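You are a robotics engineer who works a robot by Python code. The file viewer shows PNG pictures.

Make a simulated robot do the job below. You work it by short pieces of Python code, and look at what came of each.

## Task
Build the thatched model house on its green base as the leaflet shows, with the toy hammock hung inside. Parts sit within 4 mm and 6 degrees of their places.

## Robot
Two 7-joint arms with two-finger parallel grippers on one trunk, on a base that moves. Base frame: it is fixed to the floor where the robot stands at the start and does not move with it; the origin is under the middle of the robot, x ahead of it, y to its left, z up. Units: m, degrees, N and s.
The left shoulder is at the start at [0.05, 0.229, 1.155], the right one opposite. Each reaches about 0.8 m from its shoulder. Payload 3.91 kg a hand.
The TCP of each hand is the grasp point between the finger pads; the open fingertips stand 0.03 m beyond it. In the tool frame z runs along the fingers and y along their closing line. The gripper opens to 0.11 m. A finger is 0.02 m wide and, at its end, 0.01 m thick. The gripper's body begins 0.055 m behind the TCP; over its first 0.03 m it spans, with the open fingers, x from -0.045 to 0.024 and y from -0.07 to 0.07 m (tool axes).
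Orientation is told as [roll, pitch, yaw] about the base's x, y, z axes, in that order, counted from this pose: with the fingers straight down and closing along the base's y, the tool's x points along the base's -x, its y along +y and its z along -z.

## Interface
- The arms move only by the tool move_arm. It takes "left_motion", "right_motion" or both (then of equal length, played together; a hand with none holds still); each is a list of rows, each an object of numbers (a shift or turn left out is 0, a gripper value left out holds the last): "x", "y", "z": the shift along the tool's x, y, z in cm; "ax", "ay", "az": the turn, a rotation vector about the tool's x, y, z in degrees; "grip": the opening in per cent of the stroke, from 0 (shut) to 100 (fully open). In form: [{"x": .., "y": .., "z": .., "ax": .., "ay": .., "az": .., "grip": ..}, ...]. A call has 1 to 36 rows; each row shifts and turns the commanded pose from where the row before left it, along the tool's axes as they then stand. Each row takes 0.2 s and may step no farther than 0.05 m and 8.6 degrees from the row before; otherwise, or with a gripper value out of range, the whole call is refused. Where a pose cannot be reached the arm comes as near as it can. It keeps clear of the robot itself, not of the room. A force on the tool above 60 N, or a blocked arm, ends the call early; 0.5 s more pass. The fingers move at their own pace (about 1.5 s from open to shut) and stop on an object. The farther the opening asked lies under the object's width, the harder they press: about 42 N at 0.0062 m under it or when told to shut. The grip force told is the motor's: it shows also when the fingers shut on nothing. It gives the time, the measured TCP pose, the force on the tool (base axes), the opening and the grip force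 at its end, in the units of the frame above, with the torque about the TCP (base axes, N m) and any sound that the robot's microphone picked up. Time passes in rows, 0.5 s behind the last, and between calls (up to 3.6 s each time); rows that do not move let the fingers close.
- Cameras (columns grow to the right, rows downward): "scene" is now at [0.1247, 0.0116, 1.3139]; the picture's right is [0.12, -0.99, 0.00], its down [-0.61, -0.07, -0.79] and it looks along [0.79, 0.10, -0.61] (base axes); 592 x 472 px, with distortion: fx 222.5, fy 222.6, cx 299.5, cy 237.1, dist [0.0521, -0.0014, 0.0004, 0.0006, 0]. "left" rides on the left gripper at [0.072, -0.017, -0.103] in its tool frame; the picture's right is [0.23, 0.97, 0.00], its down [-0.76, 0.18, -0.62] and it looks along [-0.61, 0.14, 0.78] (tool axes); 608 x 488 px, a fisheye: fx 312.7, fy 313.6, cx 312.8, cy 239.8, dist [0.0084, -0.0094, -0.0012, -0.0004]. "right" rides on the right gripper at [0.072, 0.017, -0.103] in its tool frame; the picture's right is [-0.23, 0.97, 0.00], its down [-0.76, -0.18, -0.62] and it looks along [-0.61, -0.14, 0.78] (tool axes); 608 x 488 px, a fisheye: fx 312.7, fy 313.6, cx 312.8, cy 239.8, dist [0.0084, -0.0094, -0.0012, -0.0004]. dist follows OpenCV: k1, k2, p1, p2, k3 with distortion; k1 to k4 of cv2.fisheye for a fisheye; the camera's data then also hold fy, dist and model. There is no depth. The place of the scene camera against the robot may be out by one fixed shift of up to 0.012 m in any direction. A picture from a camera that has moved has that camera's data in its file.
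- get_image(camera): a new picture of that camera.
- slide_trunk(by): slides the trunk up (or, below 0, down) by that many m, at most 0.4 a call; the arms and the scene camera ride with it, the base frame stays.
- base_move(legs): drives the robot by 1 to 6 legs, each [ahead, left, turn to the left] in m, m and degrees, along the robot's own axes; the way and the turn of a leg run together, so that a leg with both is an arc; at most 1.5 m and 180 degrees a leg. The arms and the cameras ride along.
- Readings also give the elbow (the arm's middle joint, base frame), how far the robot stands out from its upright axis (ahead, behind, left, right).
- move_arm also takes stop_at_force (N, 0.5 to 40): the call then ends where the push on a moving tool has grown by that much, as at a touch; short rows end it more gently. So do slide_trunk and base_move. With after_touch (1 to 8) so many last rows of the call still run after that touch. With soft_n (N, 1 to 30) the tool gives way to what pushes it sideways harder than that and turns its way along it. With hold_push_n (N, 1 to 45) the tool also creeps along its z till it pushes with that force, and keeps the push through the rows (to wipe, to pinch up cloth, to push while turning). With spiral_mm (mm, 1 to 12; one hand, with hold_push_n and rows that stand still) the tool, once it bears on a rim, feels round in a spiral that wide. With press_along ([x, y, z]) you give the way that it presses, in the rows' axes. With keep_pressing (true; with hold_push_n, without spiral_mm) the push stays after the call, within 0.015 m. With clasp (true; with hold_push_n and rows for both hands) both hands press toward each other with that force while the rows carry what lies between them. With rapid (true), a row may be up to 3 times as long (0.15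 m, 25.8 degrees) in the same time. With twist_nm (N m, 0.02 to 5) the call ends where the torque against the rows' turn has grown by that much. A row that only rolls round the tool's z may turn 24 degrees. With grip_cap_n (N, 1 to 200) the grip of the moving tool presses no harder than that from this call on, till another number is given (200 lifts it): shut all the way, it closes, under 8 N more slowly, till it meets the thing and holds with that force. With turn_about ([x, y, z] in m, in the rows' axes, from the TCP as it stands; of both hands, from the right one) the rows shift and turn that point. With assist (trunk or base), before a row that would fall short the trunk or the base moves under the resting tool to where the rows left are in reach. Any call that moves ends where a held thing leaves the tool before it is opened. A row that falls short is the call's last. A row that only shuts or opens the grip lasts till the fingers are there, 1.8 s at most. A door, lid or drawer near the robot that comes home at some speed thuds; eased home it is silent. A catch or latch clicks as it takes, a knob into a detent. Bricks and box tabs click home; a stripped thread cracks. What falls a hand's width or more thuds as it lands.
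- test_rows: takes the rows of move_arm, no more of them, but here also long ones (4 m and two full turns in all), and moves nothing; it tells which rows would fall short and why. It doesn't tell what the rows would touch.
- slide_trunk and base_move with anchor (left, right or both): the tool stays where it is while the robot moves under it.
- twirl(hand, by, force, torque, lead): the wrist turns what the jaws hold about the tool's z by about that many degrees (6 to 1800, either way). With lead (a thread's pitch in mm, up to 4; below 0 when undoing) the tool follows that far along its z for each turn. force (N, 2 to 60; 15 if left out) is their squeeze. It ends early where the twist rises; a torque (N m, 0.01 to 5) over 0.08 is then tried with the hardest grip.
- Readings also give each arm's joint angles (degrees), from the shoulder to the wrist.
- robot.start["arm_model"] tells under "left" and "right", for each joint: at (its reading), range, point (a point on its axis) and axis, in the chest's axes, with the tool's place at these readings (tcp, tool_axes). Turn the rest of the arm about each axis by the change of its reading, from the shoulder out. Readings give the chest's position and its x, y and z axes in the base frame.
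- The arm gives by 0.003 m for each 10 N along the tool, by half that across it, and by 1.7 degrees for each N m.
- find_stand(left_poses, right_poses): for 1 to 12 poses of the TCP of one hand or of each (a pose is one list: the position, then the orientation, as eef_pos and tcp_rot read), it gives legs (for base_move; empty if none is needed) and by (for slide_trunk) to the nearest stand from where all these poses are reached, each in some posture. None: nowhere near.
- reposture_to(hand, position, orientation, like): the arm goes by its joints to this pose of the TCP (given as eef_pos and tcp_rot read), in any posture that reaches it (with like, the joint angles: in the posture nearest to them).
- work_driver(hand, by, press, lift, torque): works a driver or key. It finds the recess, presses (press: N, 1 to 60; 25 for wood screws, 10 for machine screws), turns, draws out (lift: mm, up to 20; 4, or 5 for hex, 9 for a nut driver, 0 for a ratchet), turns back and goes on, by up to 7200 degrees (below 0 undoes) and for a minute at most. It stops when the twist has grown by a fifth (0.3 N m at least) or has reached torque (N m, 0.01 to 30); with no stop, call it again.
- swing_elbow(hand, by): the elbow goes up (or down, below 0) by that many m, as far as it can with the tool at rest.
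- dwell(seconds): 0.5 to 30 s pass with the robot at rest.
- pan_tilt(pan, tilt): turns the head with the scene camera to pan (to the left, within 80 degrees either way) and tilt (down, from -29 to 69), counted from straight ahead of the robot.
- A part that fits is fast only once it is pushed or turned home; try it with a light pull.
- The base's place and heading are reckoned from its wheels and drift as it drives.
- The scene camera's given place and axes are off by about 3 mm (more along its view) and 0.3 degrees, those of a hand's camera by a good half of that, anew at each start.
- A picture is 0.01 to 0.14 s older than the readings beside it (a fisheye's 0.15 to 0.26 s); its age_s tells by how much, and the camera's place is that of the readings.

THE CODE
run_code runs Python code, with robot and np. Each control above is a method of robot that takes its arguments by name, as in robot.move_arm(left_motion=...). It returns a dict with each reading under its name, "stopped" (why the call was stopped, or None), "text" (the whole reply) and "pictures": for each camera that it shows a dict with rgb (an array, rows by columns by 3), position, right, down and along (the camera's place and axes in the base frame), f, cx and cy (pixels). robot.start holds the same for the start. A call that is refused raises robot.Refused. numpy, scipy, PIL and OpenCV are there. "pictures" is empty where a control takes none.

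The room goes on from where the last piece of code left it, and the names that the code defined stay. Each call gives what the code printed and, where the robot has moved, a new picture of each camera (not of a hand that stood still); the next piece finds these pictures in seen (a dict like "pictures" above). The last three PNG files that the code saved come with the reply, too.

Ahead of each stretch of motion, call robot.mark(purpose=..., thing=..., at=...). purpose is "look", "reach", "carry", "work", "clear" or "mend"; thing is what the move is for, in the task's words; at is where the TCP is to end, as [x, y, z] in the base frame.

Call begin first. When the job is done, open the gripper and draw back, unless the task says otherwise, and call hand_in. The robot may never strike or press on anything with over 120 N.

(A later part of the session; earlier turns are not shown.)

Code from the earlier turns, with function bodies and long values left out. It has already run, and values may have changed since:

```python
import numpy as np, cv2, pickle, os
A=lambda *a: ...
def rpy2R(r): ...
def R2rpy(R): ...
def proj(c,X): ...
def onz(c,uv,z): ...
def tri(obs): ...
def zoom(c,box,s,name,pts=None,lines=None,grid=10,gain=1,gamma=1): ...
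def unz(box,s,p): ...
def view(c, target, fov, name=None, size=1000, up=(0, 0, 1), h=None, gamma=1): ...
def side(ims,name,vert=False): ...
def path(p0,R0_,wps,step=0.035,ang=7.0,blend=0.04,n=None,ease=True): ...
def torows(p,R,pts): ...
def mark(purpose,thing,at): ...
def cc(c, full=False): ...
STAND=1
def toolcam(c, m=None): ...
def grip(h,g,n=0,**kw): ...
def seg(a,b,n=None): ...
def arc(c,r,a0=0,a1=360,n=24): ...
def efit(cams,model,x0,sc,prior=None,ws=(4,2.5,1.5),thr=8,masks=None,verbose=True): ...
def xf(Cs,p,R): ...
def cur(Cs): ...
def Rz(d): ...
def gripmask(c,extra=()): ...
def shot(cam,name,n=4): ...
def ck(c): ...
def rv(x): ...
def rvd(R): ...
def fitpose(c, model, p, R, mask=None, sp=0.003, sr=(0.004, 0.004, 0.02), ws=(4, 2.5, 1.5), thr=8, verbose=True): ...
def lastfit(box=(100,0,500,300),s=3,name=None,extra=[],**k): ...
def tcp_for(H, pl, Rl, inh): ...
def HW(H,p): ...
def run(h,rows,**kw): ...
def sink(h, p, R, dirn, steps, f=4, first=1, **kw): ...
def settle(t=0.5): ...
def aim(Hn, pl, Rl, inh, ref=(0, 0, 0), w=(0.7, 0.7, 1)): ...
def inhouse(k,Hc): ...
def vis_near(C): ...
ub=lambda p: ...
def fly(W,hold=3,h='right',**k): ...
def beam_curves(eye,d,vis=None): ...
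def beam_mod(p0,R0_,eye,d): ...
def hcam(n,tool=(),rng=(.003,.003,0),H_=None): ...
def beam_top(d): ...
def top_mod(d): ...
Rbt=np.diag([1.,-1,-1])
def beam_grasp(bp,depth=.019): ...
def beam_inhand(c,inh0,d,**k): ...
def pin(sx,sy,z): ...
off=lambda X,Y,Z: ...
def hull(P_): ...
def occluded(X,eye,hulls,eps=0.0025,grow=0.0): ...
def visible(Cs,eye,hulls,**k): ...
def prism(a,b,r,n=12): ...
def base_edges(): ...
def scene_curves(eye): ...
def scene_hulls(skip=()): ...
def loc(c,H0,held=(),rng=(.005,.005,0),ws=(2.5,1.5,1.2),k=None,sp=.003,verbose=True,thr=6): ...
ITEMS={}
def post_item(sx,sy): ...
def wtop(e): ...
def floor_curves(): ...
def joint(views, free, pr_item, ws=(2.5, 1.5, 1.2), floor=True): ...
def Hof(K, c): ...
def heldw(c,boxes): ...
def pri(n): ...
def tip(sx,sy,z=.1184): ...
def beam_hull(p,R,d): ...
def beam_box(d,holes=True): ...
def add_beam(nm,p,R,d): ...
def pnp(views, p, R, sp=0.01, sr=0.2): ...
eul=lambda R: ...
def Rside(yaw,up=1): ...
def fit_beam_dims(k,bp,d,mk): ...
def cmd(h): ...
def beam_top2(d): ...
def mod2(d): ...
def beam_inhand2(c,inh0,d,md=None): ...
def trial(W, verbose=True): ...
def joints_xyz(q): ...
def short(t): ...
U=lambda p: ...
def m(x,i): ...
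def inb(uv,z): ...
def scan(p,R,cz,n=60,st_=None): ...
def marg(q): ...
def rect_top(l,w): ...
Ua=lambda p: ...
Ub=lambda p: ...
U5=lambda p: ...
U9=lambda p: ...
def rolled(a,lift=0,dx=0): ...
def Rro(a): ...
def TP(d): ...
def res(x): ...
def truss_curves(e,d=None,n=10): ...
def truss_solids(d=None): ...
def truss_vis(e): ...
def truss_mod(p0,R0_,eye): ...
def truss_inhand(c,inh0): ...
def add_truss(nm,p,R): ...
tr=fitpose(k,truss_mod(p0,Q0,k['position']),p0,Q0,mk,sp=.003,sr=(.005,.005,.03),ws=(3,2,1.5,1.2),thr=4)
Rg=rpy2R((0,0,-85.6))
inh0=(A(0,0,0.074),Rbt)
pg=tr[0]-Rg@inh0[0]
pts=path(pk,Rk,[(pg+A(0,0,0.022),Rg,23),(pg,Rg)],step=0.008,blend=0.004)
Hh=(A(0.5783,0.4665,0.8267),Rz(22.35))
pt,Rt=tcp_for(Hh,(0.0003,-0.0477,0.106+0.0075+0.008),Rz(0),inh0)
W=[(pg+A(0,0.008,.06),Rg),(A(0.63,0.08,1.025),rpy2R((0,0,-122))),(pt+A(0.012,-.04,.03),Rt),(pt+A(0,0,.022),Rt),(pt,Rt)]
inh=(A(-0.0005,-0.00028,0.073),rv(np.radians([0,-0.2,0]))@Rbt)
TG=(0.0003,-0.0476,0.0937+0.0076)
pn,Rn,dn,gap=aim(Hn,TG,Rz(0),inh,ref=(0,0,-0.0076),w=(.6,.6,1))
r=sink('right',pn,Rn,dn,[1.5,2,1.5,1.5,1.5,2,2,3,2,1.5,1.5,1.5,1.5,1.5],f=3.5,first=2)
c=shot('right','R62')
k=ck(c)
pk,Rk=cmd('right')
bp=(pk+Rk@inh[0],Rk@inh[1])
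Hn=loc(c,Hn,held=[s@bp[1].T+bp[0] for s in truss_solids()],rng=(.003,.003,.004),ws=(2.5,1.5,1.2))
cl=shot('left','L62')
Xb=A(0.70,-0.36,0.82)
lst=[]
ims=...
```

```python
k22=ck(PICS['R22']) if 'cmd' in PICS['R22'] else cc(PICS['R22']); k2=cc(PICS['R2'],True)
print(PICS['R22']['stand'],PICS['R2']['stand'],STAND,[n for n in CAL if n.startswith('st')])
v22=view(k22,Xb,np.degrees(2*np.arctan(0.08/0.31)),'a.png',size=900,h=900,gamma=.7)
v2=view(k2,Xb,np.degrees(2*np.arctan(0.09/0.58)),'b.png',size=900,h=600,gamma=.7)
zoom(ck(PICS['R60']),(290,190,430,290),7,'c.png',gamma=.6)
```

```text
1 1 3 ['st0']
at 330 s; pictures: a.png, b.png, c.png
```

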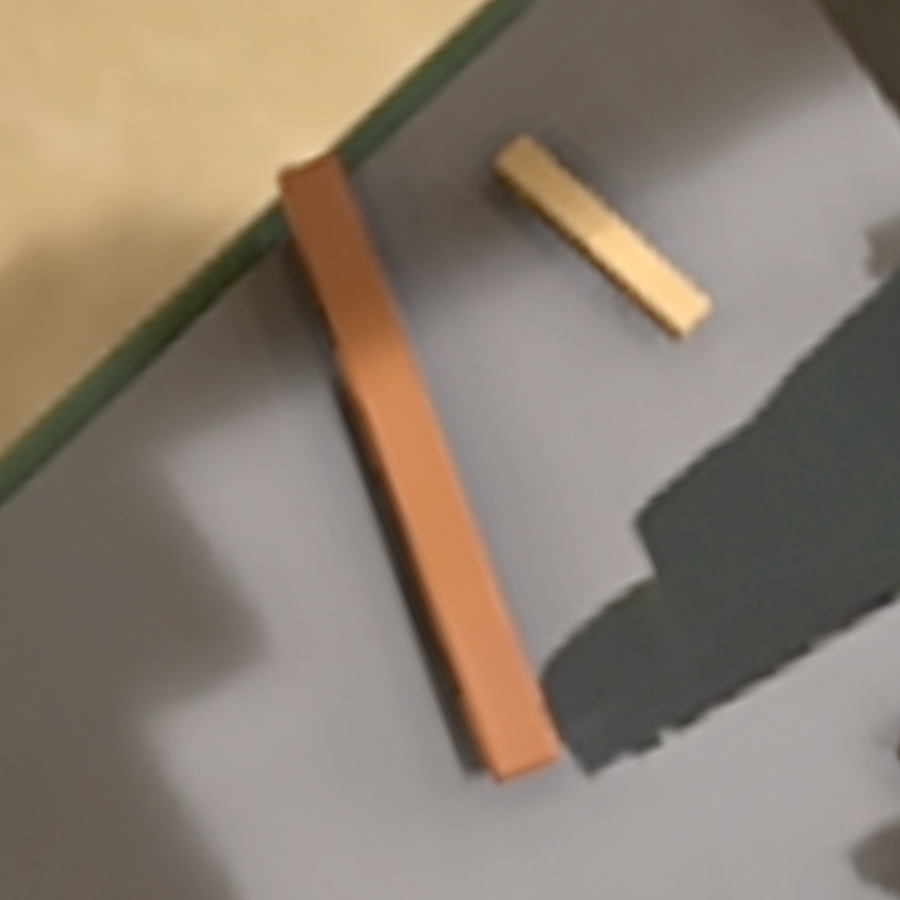

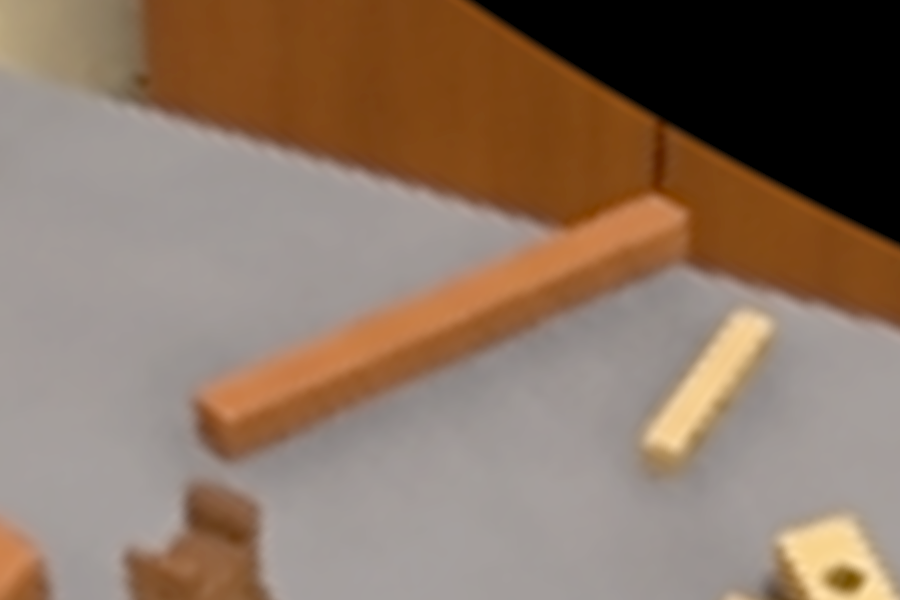

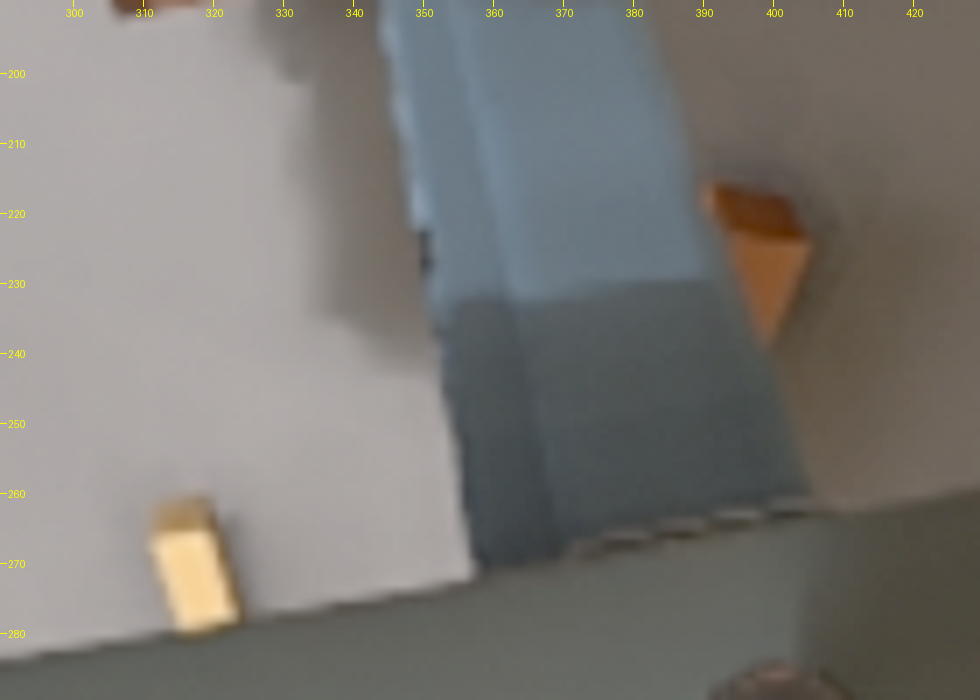

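```python
cs={'far+x':[(v22,(280,176)),(v2,(655,193))],'far-x':[(v22,(333,157)),(v2,(690,213))],'near+x':[(v22,(500,781)),(v2,(193,400))],'near-x':[(v22,(558,760)),(v2,(222,421))],
 'bat far':[(v22,(512,150)),(v2,(757,315))],'bat near':[(v22,(695,318)),(v2,(657,448))]}
Pq={}
for n,o in cs.items(): Pq[n],e=tri(o); print(n,Pq[n].round(4),e)
k60=ck(PICS['R60']); U0=lambda p: unz((290,190),7,p)
for z in (0.820,0.825): print('R60 near+x',onz(k60,U0((810,241)),z),'bat',onz(k60,U0((183,533)),z-0.004))
print('R60 low corner',onz(k60,U0((788,197)),0.813))
a=(Pq['far+x']+Pq['far-x'])/2; b=(Pq['near+x']+Pq['near-x'])/2; print((a+b)/2,np.linalg.norm(a-b),np.degrees(np.arctan2(*(b-a)[1::-1])),np.linalg.norm(Pq['near+x']-Pq['near-x']))
pk,Rk=cmd('right')
for lean in (0,5,10,15):
    Rg=Rz(66.6)@rv(np.radians([0,lean,0]))@Rbt; pg=A(0.70,-0.36,0.845)
    print(lean,Rg[:,2].round(2),short(trial([(pk+A(0,0,.04),Rk),(A(0.63,0.0,1.0),rpy2R((0,0,-130))),(pg+A(0,0,.05),Rg),(pg,Rg),(pg+A(0,0,-.008),Rg)],False)['text']))
```

```text
far+x [ 0.6879 -0.4224  0.8144] [3.41, 2.97]
far-x [ 0.6778 -0.4189  0.8148] [4.9, 4.33]
near+x [ 0.7303 -0.3116  0.8135] [8.38, 7.4]
near-x [ 0.7204 -0.3076  0.8151] [8.42, 7.54]
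bat far [ 0.6506 -0.3984  0.8114] [2.75, 2.55]
bat near [ 0.6472 -0.3507  0.8107] [1.14, 1.1]
R60 near+x [ 0.7239 -0.3156  0.82  ] bat [ 0.6395 -0.3549  0.816 ]
R60 near+x [ 0.7226 -0.3118  0.825 ] bat [ 0.6402 -0.3502  0.821 ]
R60 low corner [ 0.7226 -0.3136  0.813 ]
[ 0.7041 -0.3651  0.8144] 0.11889933318757784 69.05740198468236 0.010777823106353923
0 [ 0.  0. -1.] every row is in reach
5 [-0.03 -0.08 -1.  ] every row is in reach
10 [-0.07 -0.16 -0.98] every row is in reach
15 [-0.1  -0.24 -0.97] every row is in reach
at 330 s; pictures: scene
```

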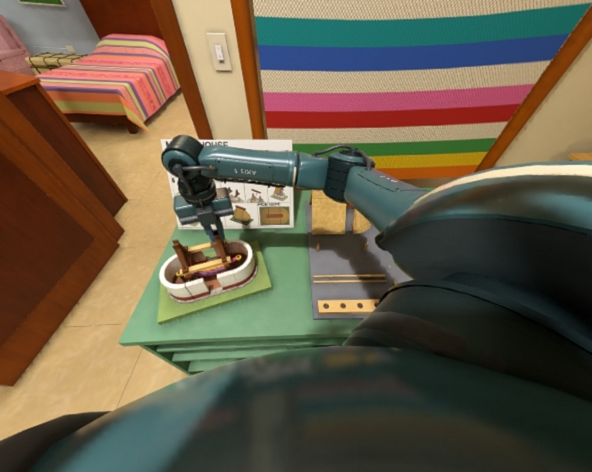

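```python
pk,Rk=cmd('right')
mark('clear','truss',pk+A(0,0,.04))
grip('right',25,1)
Rg=rpy2R((0,0,-111)); pg=A(0.696,-0.366,0.848); ph=pg+A(0,0,0.036)
mark('reach','ridge pole',pg)
r=fly([(pk+A(0,0,.042),Rk),(A(0.635,0.05,1.01),rpy2R((0,0,-132)),30),(ph+A(-0.002,0.012,0.035),Rg),(ph,Rg)],blend=0.022)
c=shot('right','R63'); k=ck(c); mk=gripmask(c)
zoom(k,(220,30,400,290),4.4,'a.png',grid=20,gamma=.7)
```

```text
r t331.1 cmd [0.5965 0.4247 1.0044] [   0.2    0.1 -157.6] dev [ 0.8 -1.8 -4.7] [ 0.2 -0.   0.3] F [0.3, -1.1, -0.2] T [-0.02, 0.02, -0.01] op 0.0274 gf 0.1 q [68, 32, -69, 85, -109, 97, 71]  
r t336.7 cmd [ 0.696 -0.366  0.884] [   0.    0. -111.] dev [ 1.9 -1.1 -7.3] [0.1 0.1 0.3] F [1.5, 0.4, -0.1] T [0.01, 0.0, 0.01] op 0.0325 gf 0.0 q [42, 86, -148, 33, 19, 56, -122]
at 337 s; pictures: scene, right, a.png
```

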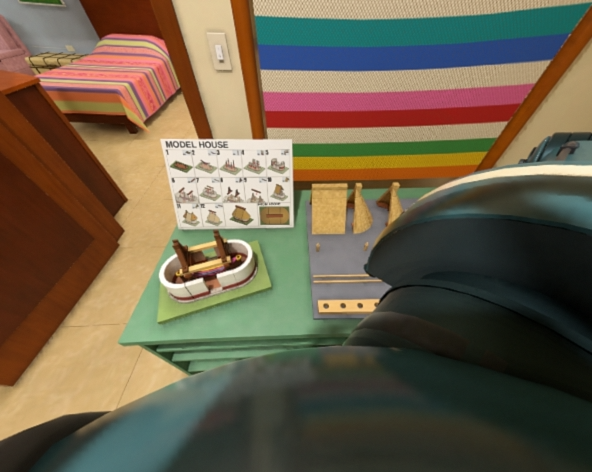

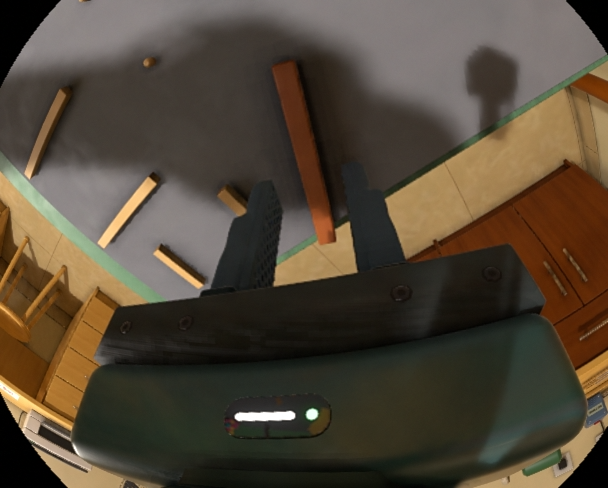

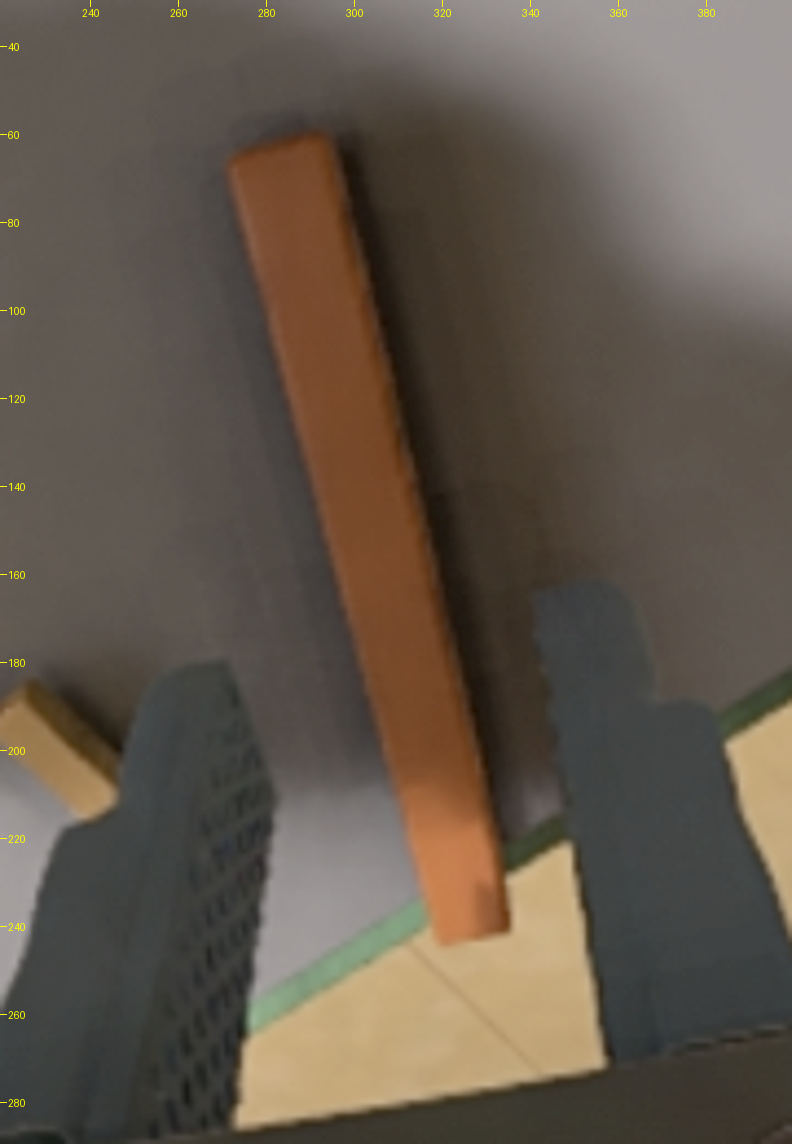

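```python
box=(220,30,400,290); U=lambda p: unz(box,4.4,p)
cn=A([U(p) for p in[(228,166),(325,139),(439,946),(511,930)]])
for z in (0.822,0.8255):
    X=onz(k,cn,z); print(z,X.mean(0),'L',np.linalg.norm(X[:2].mean(0)-X[2:].mean(0)),'w',np.linalg.norm(X[0]-X[1]),np.linalg.norm(X[2]-X[3]),'dir',np.degrees(np.arctan2(*(X[:2].mean(0)-X[2:].mean(0))[1::-1])))
# static marks seen in R60 and here give the mat's height in this frame
zoom(k,(130,45,260,225),6,'b.png',gamma=.7,pts=[onz(k60,U0((183,533)),0.822),tr[0]-tr[1]@A(.034,0,0)])
pk,Rk=cmd('right'); X=onz(k,cn,0.8255); pc=X.mean(0); dr=np.degrees(np.arctan2(*(X[:2].mean(0)-X[2:].mean(0))[1::-1]))
Rg=rpy2R((0,0,dr-180)); pg=pc+A(0,0,0.024)
pt,Rt=tcp_for(Hh,(0,0,0.1016+0.0541+0.012+0.016),Rz(90),(A(0,0,.024),Rbt)); print(pt)
print(trial([(pg-A(0,0,.004),Rg),(pg+A(-.005,.01,.06),Rg),(A(0.64,0.0,1.02),rpy2R((0,0,-88))),(pt+A(0.01,-.03,.03),Rt),(pt-A(0,0,.02),Rt)],False)['text'])
```

```text
0.822 [ 0.6939 -0.3666  0.822 ] L 0.11875584149675593 w 0.011685202968889934 0.011553551335635265 dir 68.20173415697904
0.8255 [ 0.6949 -0.3653  0.8255] L 0.11625047305449258 w 0.01143868255868767 0.011309808353837068 dir 68.20173415697899
[0.5783 0.4665 1.0344]
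every row is in reach
at 337 s; pictures: scene, b.png
```

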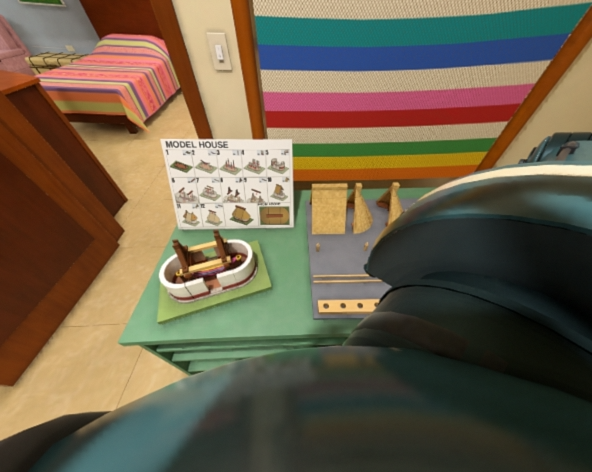

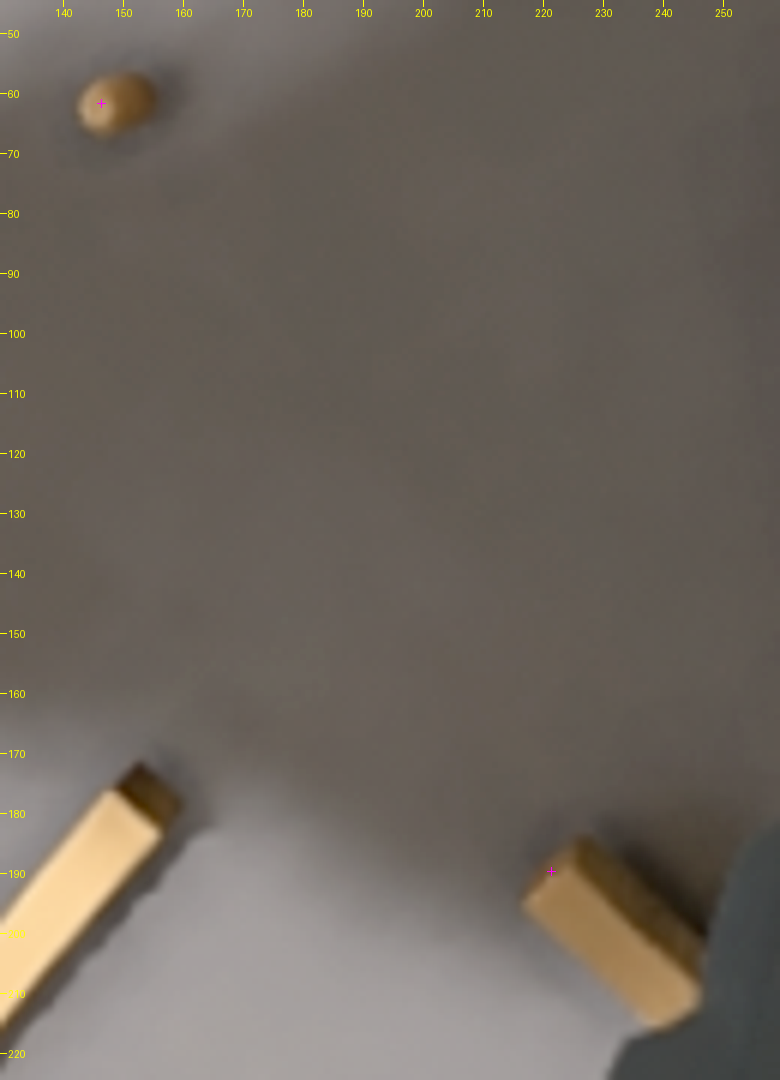

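```python
X=onz(k,cn,0.824); pc=X.mean(0); pg=A(pc[0],pc[1],0.8495)
pk,Rk=cmd('right')
pts=path(pk,Rk,[(pg+A(0,0,0.016),Rg,23),(pg,Rg)],step=0.008,blend=0.004)
r=run('right',torows(pk,Rk,pts),stop_at_force=4)
r=grip('right',0,0,grip_cap_n=30); assert 0.009<r['right_opening']<0.014
pk,Rk=cmd('right'); inh0=(Rk.T@(pc-pk),Rbt); print(inh0[0])
pt,Rt=tcp_for(Hh,(0,0,0.1016+0.0541+0.011+0.017),Rz(90),(inh0[0]*A(1,0,1),Rbt))
mark('carry','ridge pole',pt-A(0,0,0.017))
r=fly([(pk+A(-.003,.004,.065),Rg),(A(0.64,0.0,1.02),rpy2R((0,0,-88))),(pt+A(0.012,-.04,.03),Rt),(pt+A(0,0,.02),Rt),(pt,Rt)],blend=0.04)
c=shot('right','R64'); k=ck(c); pk,Rk=cmd('right'); t=toolcam(c); mk=gripmask(c); mk[236:277,303:324]=False
for w_ in (0.0115,0.012):
    C_=rect_top(.059,w_/2); md=lambda p,R,e: xf(C_,p,R)
    inh=fitpose(t,md,*inh0,mk,sp=(.003,.001,.003),sr=(.004,.004,.01),ws=(4,2.5,1.5,1.2),thr=4,verbose=False); print(w_,(inh[0]*1000).round(2),rvd(inh[1]@Rbt.T).round(2))
lastfit((230,40,400,290),4,'b.png',gamma=.7)
PD=A(0.118,0.012,0.011); bp=(pk+Rk@inh[0],Rk@inh[1])
Hn=loc(c,Hh,held=[beam_hull(*bp,PD)],rng=(.006,.006,.006),ws=(3,2,1.5,1.2))
print('pole in house',(Hn[1].T@(bp[0]-Hn[0])*1000).round(1),eul(Hn[1].T@bp[1]))
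lastfit((160,0,460,280),3.6,'a.png')
```

```text
r t338.7 cmd [ 0.6945 -0.3659  0.8495] [   0.     0.  -111.8] dev [ 0.8 -0.7 -9.4] [0.2 0.1 0.1] F [0.1, 1.3, -0.4] T [-0.01, -0.04, -0.01] op 0.0257 gf 0.1 q [13, 76, -131, 20, 32, 60, -121]  
r t339.7 cmd [ 0.6945 -0.3659  0.8495] [   0.     0.  -111.8] dev [ 1.  -0.6 -9.1] [0.2 0.1 0.1] F [0.1, 0.6, -0.8] T [-0.01, -0.04, -0.02] op 0.0108 gf 26.3 q [13, 76, -131, 20, 32, 60, -121]  
[0.     0.     0.0255]
r t346.1 cmd [0.5783 0.4665 1.0359] [  0.    0.  -67.7] dev [ 0.8 -1.1 -6.3] [0.1 0.1 0.2] F [0.4, -0.4, 0.2] T [0.03, 0.01, 0.0] op 0.0108 gf 26.7 q [74, 24, -72, 78, -107, 98, -17]  
0.0115 [ 0.35  1.46 14.53] [0.02 0.05 0.11]
0.012 [-0.07  0.98 18.17] [0.01 0.03 0.06]
  coarse [0. 0. 3.] 0 2.71
efit n [535] med|r| [0.21] inl [504]
  shift mm [ 0.5  -0.88 -1.24] turn [-0.18 -0.06 -0.04] sd [0.05 0.08 0.11] [0.05 0.03 0.03]
  house [0.5788 0.4656 0.8285] [-0.19 -0.02 22.31]
pole in house [  0.8   0.3 189.3] [90.  -0.2  0. ]
at 346 s; pictures: scene, right, b.png, a.png
```

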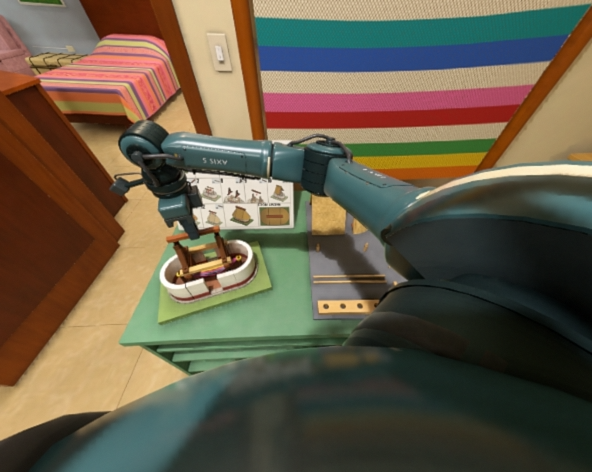

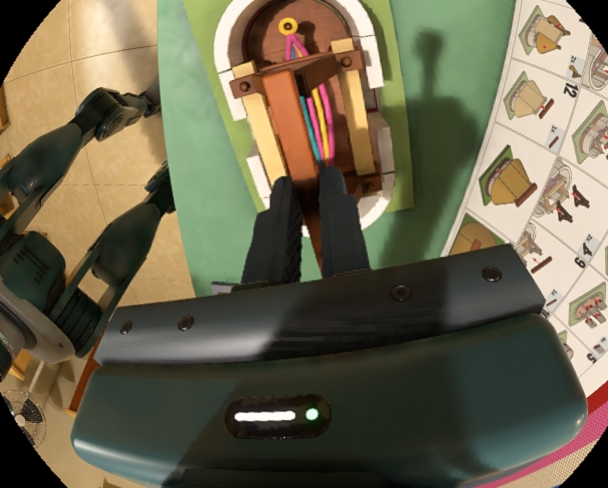

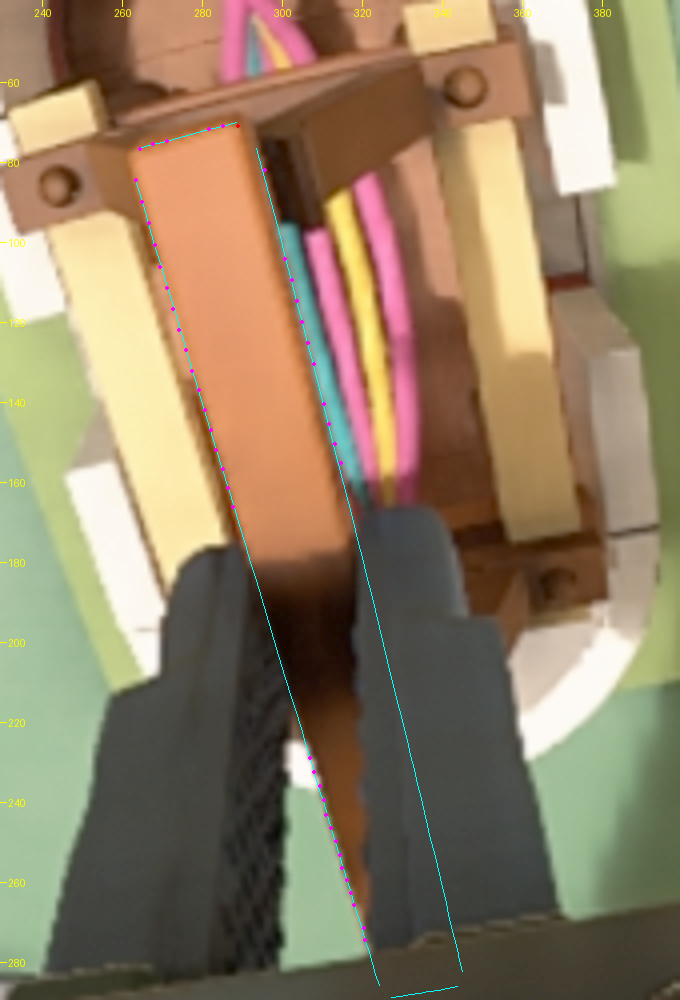

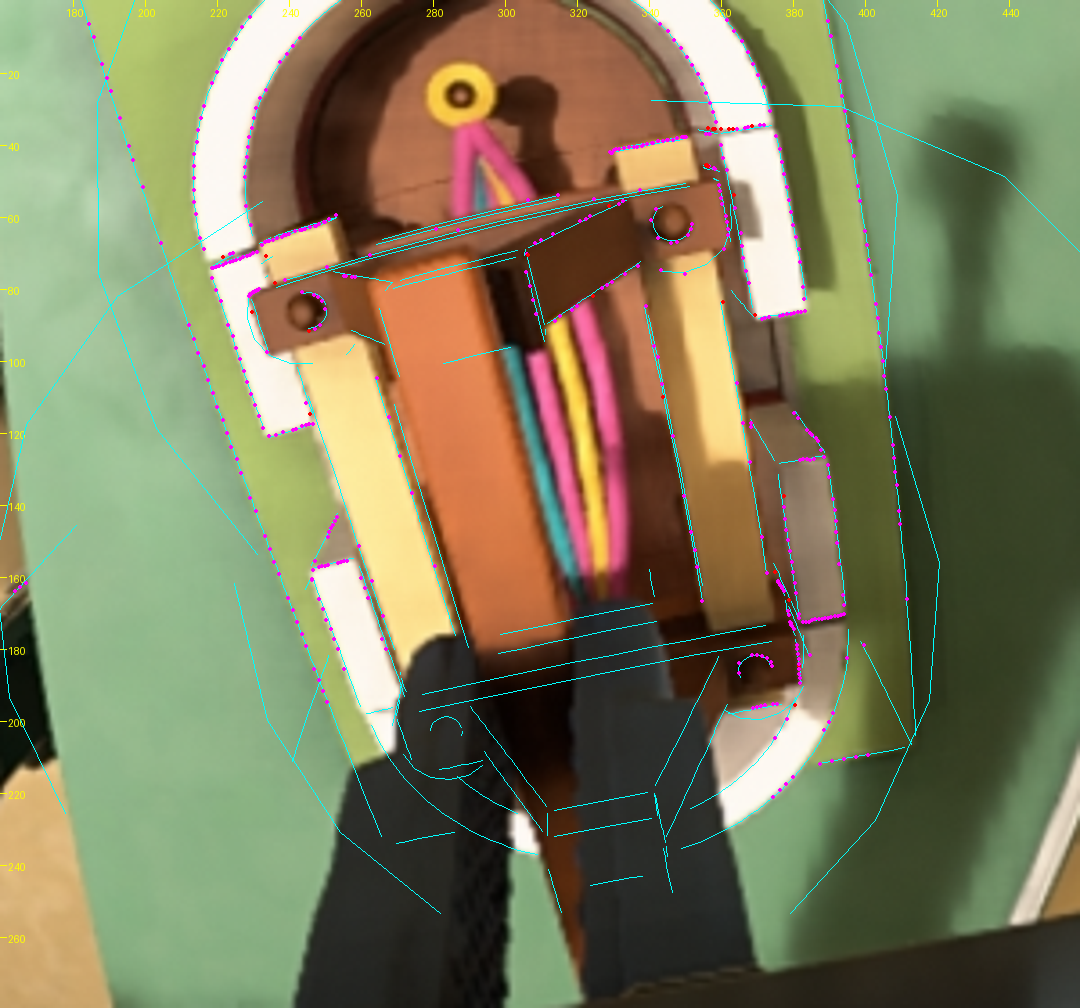

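```python
RPD=A(0.118,0.0117,0.011)
for n in ITEMS:
    if n.startswith('post'): ITEMS[n].pop('f',None)
def m(x,i):
    w=RPD[1]/2; l=RPD[0]/2; h=0.011+x[6]
    C=[seg((-l*.95,w,0),(l*.95,w,0),50),seg((0,-w,0),(l*.95,-w,0),25),seg((0,-w,-h),(l*.95,-w,-h),25),seg((l,-w*.8,0),(l,w*.8,0),8),seg((l,-w*.8,-h),(l,w*.8,-h),8)]
    return xf(C,A(0,-0.0002,0.0245)+x[:3],rv(x[3:6])@Rbt)
pr=A(.003,.0002,.003,.003,.004,.004,.002); x=efit([t],m,np.zeros(7),pr,prior=pr,masks=[mk],ws=(2,1.2,1.0),thr=3); print((x*1000).round(2))
inh=(A(0,-0.0002,0.0245)+x[:3],rv(x[3:6])@Rbt); fitpose.cam=t; fitpose.curves=m(x,0); lastfit((245,55,335,190),8,'b.png',gamma=.7)
bp=(pk+Rk@inh[0],Rk@inh[1])
Hn=loc(c,Hh,held=[beam_hull(*bp,RPD)],rng=(.006,.006,.006),ws=(3,2,1.5,1.2))
print('pole in house',(Hn[1].T@(bp[0]-Hn[0])*1000).round(1),eul(Hn[1].T@bp[1]))
cl=shot('left','L64'); cs_=shot('scene','S64'); kl=cc(cl); Hl=loc(cl,Hn,rng=(.008,.008,.008),ws=(3,2,1.5))
def pole_lines(p,R): return [A([(s*RPD[0]/2,a*RPD[1]/2,-b*RPD[2]) for s in(-1,1)])@R.T+p for a in(-1,1) for b in(0,1)]+[A([(s*RPD[0]/2,a*RPD[1]/2,-b*RPD[2]) for a,b in((1,0),(1,1),(-1,1),(-1,0),(1,0))])@R.T+p for s in(-1,1)]
ph_=(Hn[1].T@(bp[0]-Hn[0]),Hn[1].T@bp[1])
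v=view(inhouse(kl,Hl),(0,0,.15),24,size=1000,h=700,gamma=.7); zoom(v,(0,0,1000,700),1,'a.png',lines=pole_lines(*ph_),grid=0)
```

```text
efit n [39] med|r| [0.09] inl [39]
[ 0.46 -0.02 -0.84 -0.   -0.22  0.5  -0.46]
  coarse [0. 0. 3.] 0 2.86
efit n [523] med|r| [0.2] inl [491]
  shift mm [ 0.5  -0.92 -1.27] turn [-0.2  -0.06 -0.04] sd [0.05 0.08 0.11] [0.05 0.03 0.03]
  house [0.5788 0.4656 0.8284] [-0.21 -0.02 22.31]
pole in house [ -0.4   0.8 183.8] [90.  -0.2 -0. ]
  coarse [ 3. -2. -4.] 0 4.42
efit n [599] med|r| [0.21] inl [572]
  shift mm [-1.19  0.89  0.8 ] turn [0.14 0.13 0.16] sd [0.36 0.19 0.21] [0.05 0.08 0.08]
  house [0.5806 0.4645 0.8252] [-0.04  0.07 22.47]
at 346 s; pictures: b.png, a.png
```

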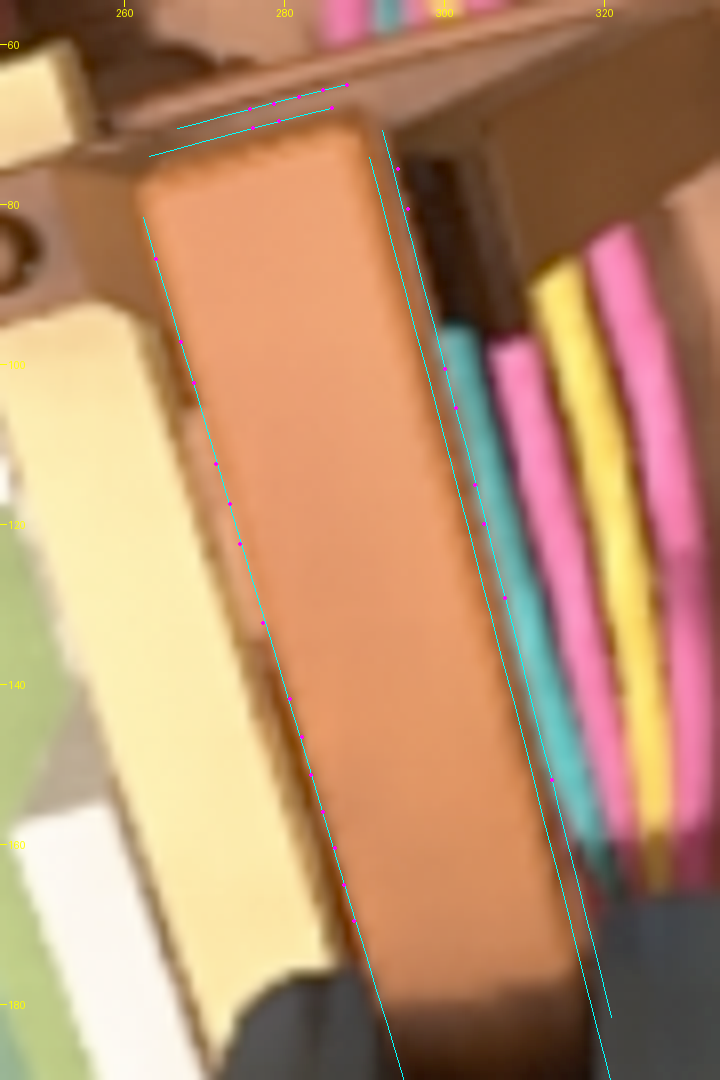

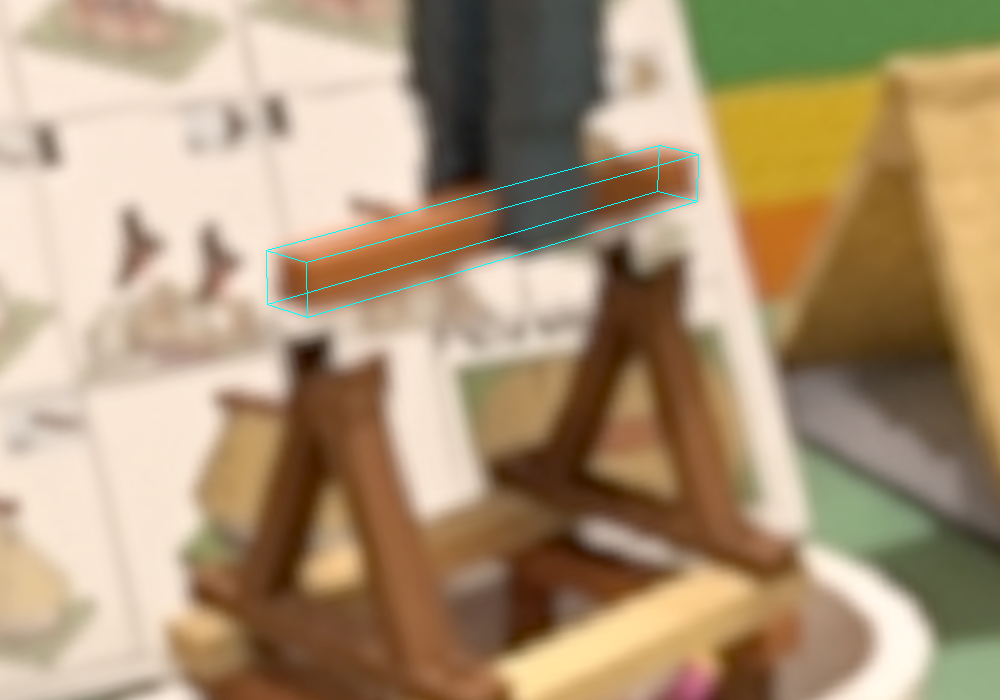

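```python
RPD=A(0.116,0.0116,0.0108)
pn,Rn,dn,gap=aim(Hn,(0.0002,0.0,0.1016+0.0541+0.0108),Rz(90),inh,ref=(0,0,-0.0108),w=(.6,.6,1))
r=sink('right',pn,Rn,dn,[3,3,3,2,2,1.5,1.5,1.5,1.5,1.5,1.5,1.5],f=3,first=2)
settle()
c=shot('right','R65'); k=ck(c); pk,Rk=cmd('right'); bp=(pk+Rk@inh[0],Rk@inh[1])
Hn=loc(c,Hn,held=[beam_hull(*bp,RPD)],rng=(.003,.003,.004),ws=(2.5,1.5,1.2))
ph_=(Hn[1].T@(bp[0]-Hn[0]),Hn[1].T@bp[1]); print('pole in house',(ph_[0]*1000).round(1),eul(ph_[1]),ST['right_force'])
zoom(k,(220,40,400,200),5.5,'b.png',grid=20,gamma=.6)
cl=shot('left','L65'); kl=cc(cl)
v=view(inhouse(kl,Hl),(0,0,.15),24,size=1000,h=700,gamma=.7); zoom(v,(0,0,1000,700),1,'a.png',lines=pole_lines(*ph_),grid=0)
```

```text
corr [ 0.86 -0.52  0.  ] [-0.11 -0.03 -0.02] ref shift (house) [ 0.59 -0.88 -0.  ] gap 17.3
  stop; left to go [ 0.  -0.  -6.1]
r t348.5 cmd [0.5792 0.4659 1.0185] [ -0.   -0.1 -67.7] dev [ 0.  -1.6 -4.7] [0.1 0.  0.2] F [-0.8, 0.1, 0.3] T [-0.02, -0.07, -0.03] op 0.0108 gf 26.6 q [72, 24, -72, 78, -108, 96, -17] STOP stopped in row 9 (right hand): the force on the tool changed by as much as was asked; the commanded pose now l 
  coarse [0. 1. 0.] 0 2.96
efit n [524] med|r| [0.19] inl [492]
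  shift mm [ 0.47 -0.11 -0.88] turn [ 0.13 -0.1  -0.11] sd [0.04 0.07 0.1 ] [0.04 0.03 0.03]
  house [0.5793 0.4665 0.8276] [-0.1  -0.14 22.2 ]
pole in house [ -0.2  -0.4 167.3] [90.1  0.   0.1] [-1.1, 0.2, 0.5]
at 349 s; pictures: scene, right, b.png, a.png
```

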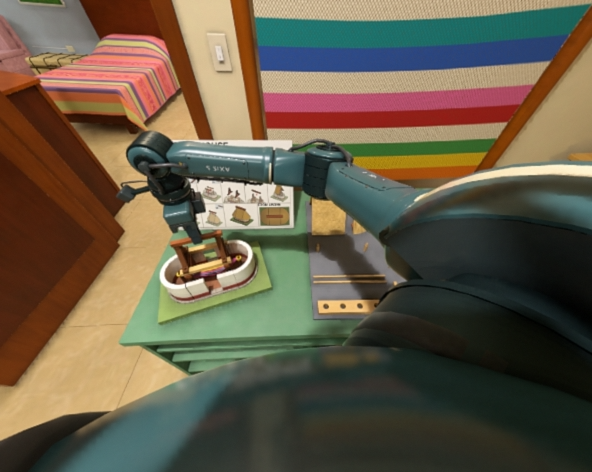

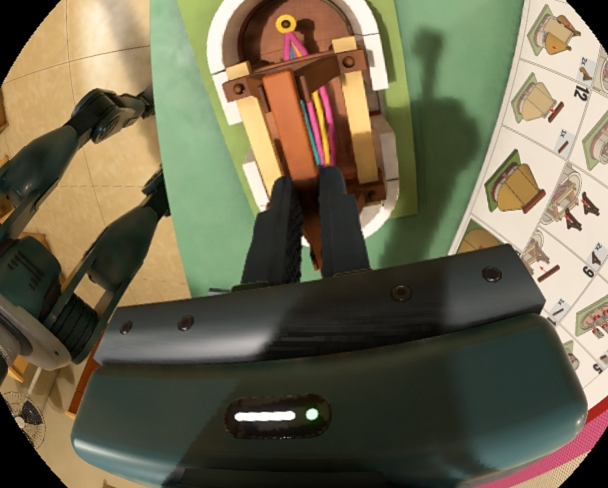

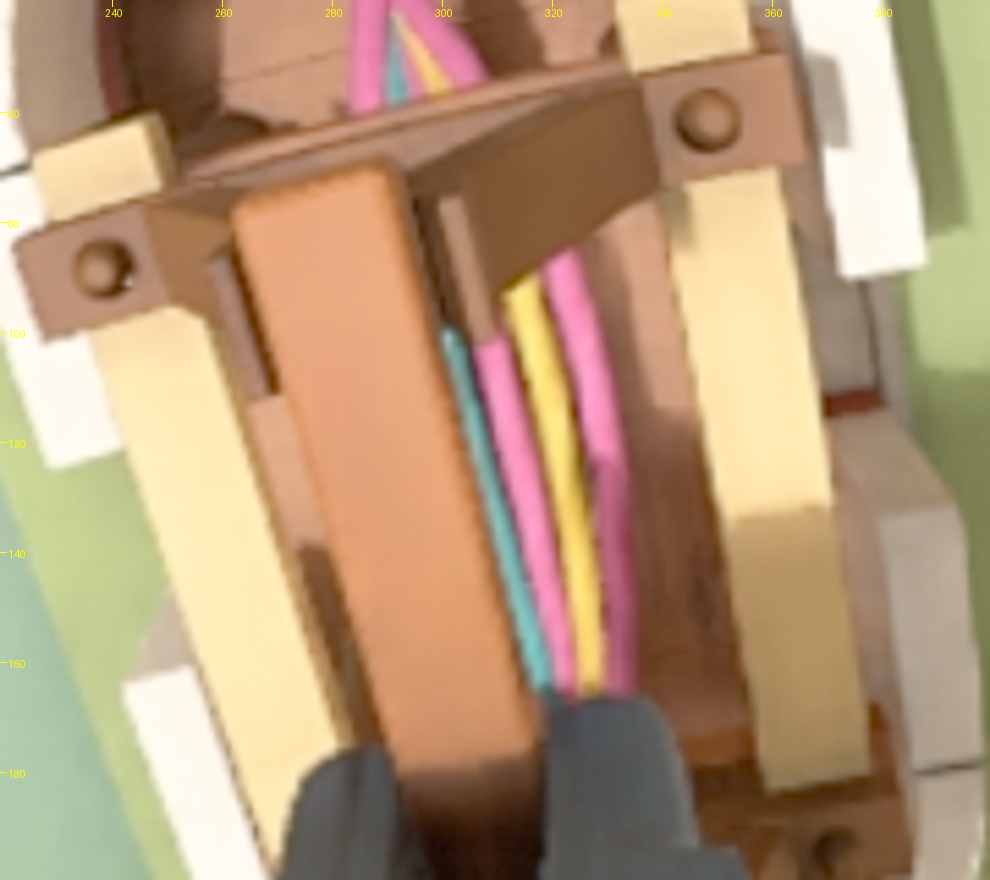

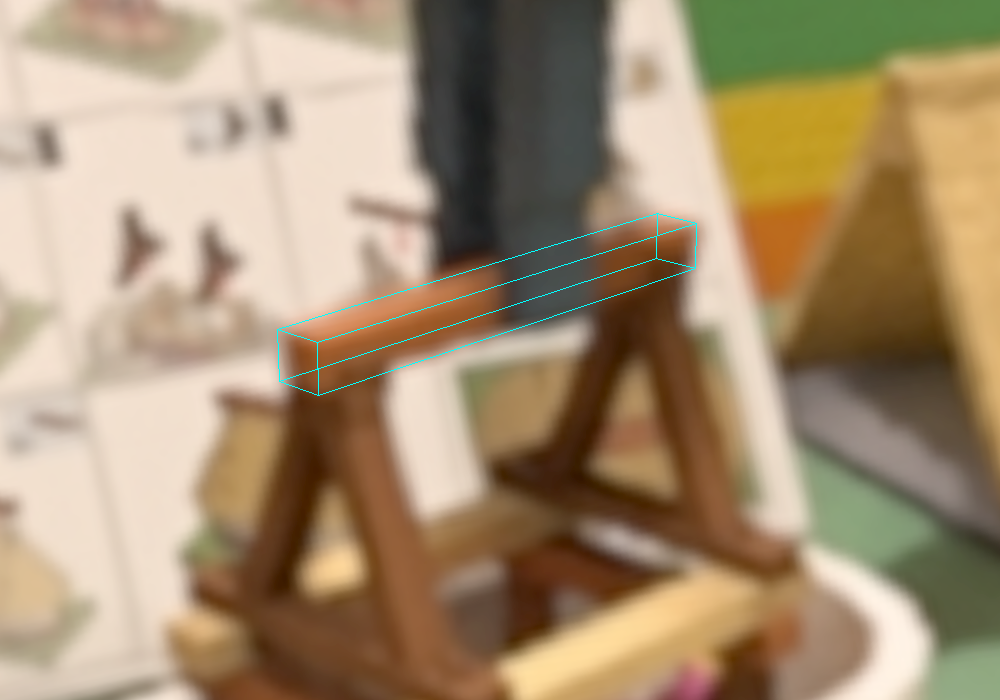

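```python
add_beam('pole',(0.0,-0.0003,0.1668),Rz(90),RPD)
def anycam(n):
    c_=PICS[n]; return ck(c_) if (c_.get('cmd') is not None and c_['cam']=='right') else cc(c_)
Xb=A(0.86,0.12,0.89); lst=[]
for n in PICS:
    c_=PICS[n]; k_=anycam(n); uv=proj(k_,Xb); d=np.linalg.norm(k_['position']-Xb)
    if 0<uv[0]<600 and 0<uv[1]<(250 if c_['cam']!='scene' else 470) and d<0.9 and (Xb-k_['position'])@A(k_['along'])>0: lst.append((n,k_,d))
lst.sort(key=lambda t:t[2]); print([(t[0],round(t[2],2),t[1]['position'].round(2).tolist()) for t in lst])
sel=lst[:12]
ims=[view(k_,Xb,np.degrees(2*np.arctan(0.16/d)),size=330,h=330,gamma=.8)['rgb'] for n,k_,d in sel]
while len(ims)<12: ims.append(ims[0]*0)
side([np.hstack(ims[:4]),np.hstack(ims[4:8]),np.hstack(ims[8:12])],'a.png',vert=True)
```

```text
[('R4c', np.float64(0.34), [0.63, 0.34, 1.03]), ('R4', np.float64(0.34), [0.63, 0.34, 1.03]), ('R22', np.float64(0.5), [0.75, -0.31, 1.12]), ('L3', np.float64(0.56), [0.36, 0.32, 1.04]), ('S28', np.float64(0.75), [0.24, 0.02, 1.3]), ('S29', np.float64(0.75), [0.24, 0.02, 1.3]), ('S25', np.float64(0.75), [0.24, 0.02, 1.3]), ('S36', np.float64(0.76), [0.22, 0.2, 1.3]), ('S31', np.float64(0.76), [0.22, 0.2, 1.3]), ('S32', np.float64(0.76), [0.22, 0.2, 1.3]), ('S35', np.float64(0.76), [0.22, 0.2, 1.3]), ('S2', np.float64(0.78), [0.21, 0.26, 1.29]), ('S14', np.float64(0.78), [0.21, 0.26, 1.3]), ('S10', np.float64(0.78), [0.21, 0.26, 1.3]), ('S7', np.float64(0.78), [0.21, 0.26, 1.3]), ('S11', np.float64(0.78), [0.21, 0.26, 1.3]), ('S8', np.float64(0.78), [0.21, 0.26, 1.3]), ('S9', np.float64(0.78), [0.21, 0.26, 1.3]), ('S21', np.float64(0.78), [0.21, 0.26, 1.3]), ('L28', np.float64(0.81), [0.16, 0.48, 1.04]), ('L24', np.float64(0.81), [0.16, 0.48, 1.04]), ('L29', np.float64(0.81), [0.16, 0.48, 1.04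]), ('S64', np.float64(0.82), [0.22, 0.2, 1.4]), ('S0', np.float64(0.86), [0.12, 0.01, 1.31]), ('L7', np.float64(0.88), [0.24, 0.72, 1.04]), ('L10', np.float64(0.88), [0.24, 0.73, 1.04]), ('L20', np.float64(0.88), [0.24, 0.72, 1.04]), ('L4', np.float64(0.88), [0.24, 0.73, 1.04]), ('L13', np.float64(0.88), [0.24, 0.73, 1.04]), ('L8', np.float64(0.88), [0.24, 0.73, 1.04]), ('L11', np.float64(0.88), [0.24, 0.73, 1.04]), ('L9', np.float64(0.88), [0.24, 0.73, 1.04])]
at 349 s; pictures: a.png
```

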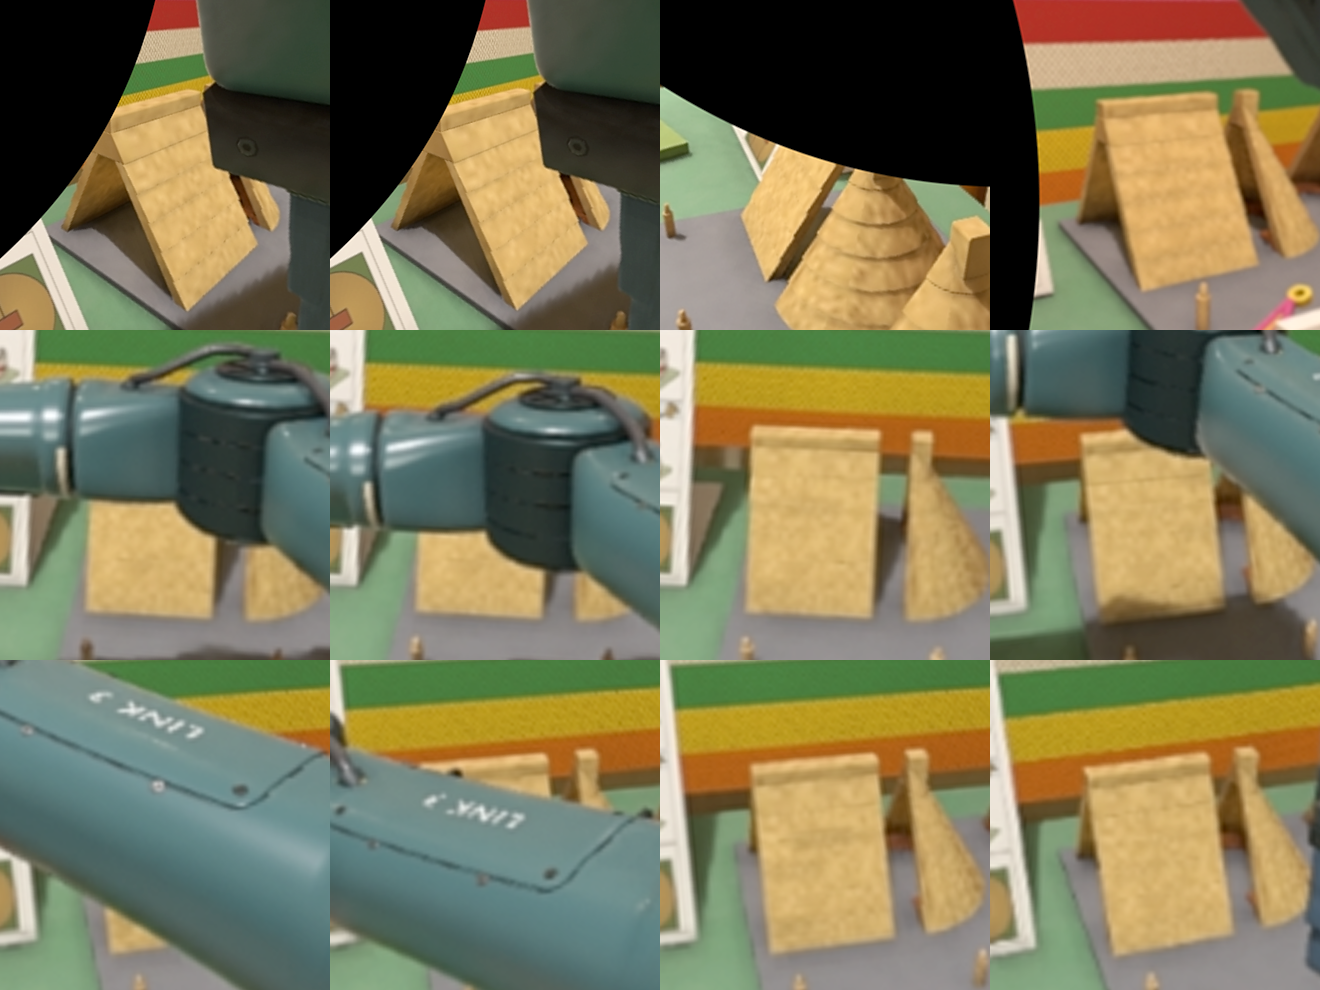

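```python
V4=view(anycam('R4'),A(0.86,0.12,0.885),44,'a.png',size=1000,h=1000,gamma=.8)
V3=view(anycam('L3'),A(0.87,0.02,0.885),40,'b.png',size=1200,h=800,gamma=.8)
V25=view(anycam('S25'),A(0.87,0.02,0.885),32,'c.png',size=1200,h=800,gamma=.8)
```

```text
at 349 s; pictures: a.png, b.png, c.png
```

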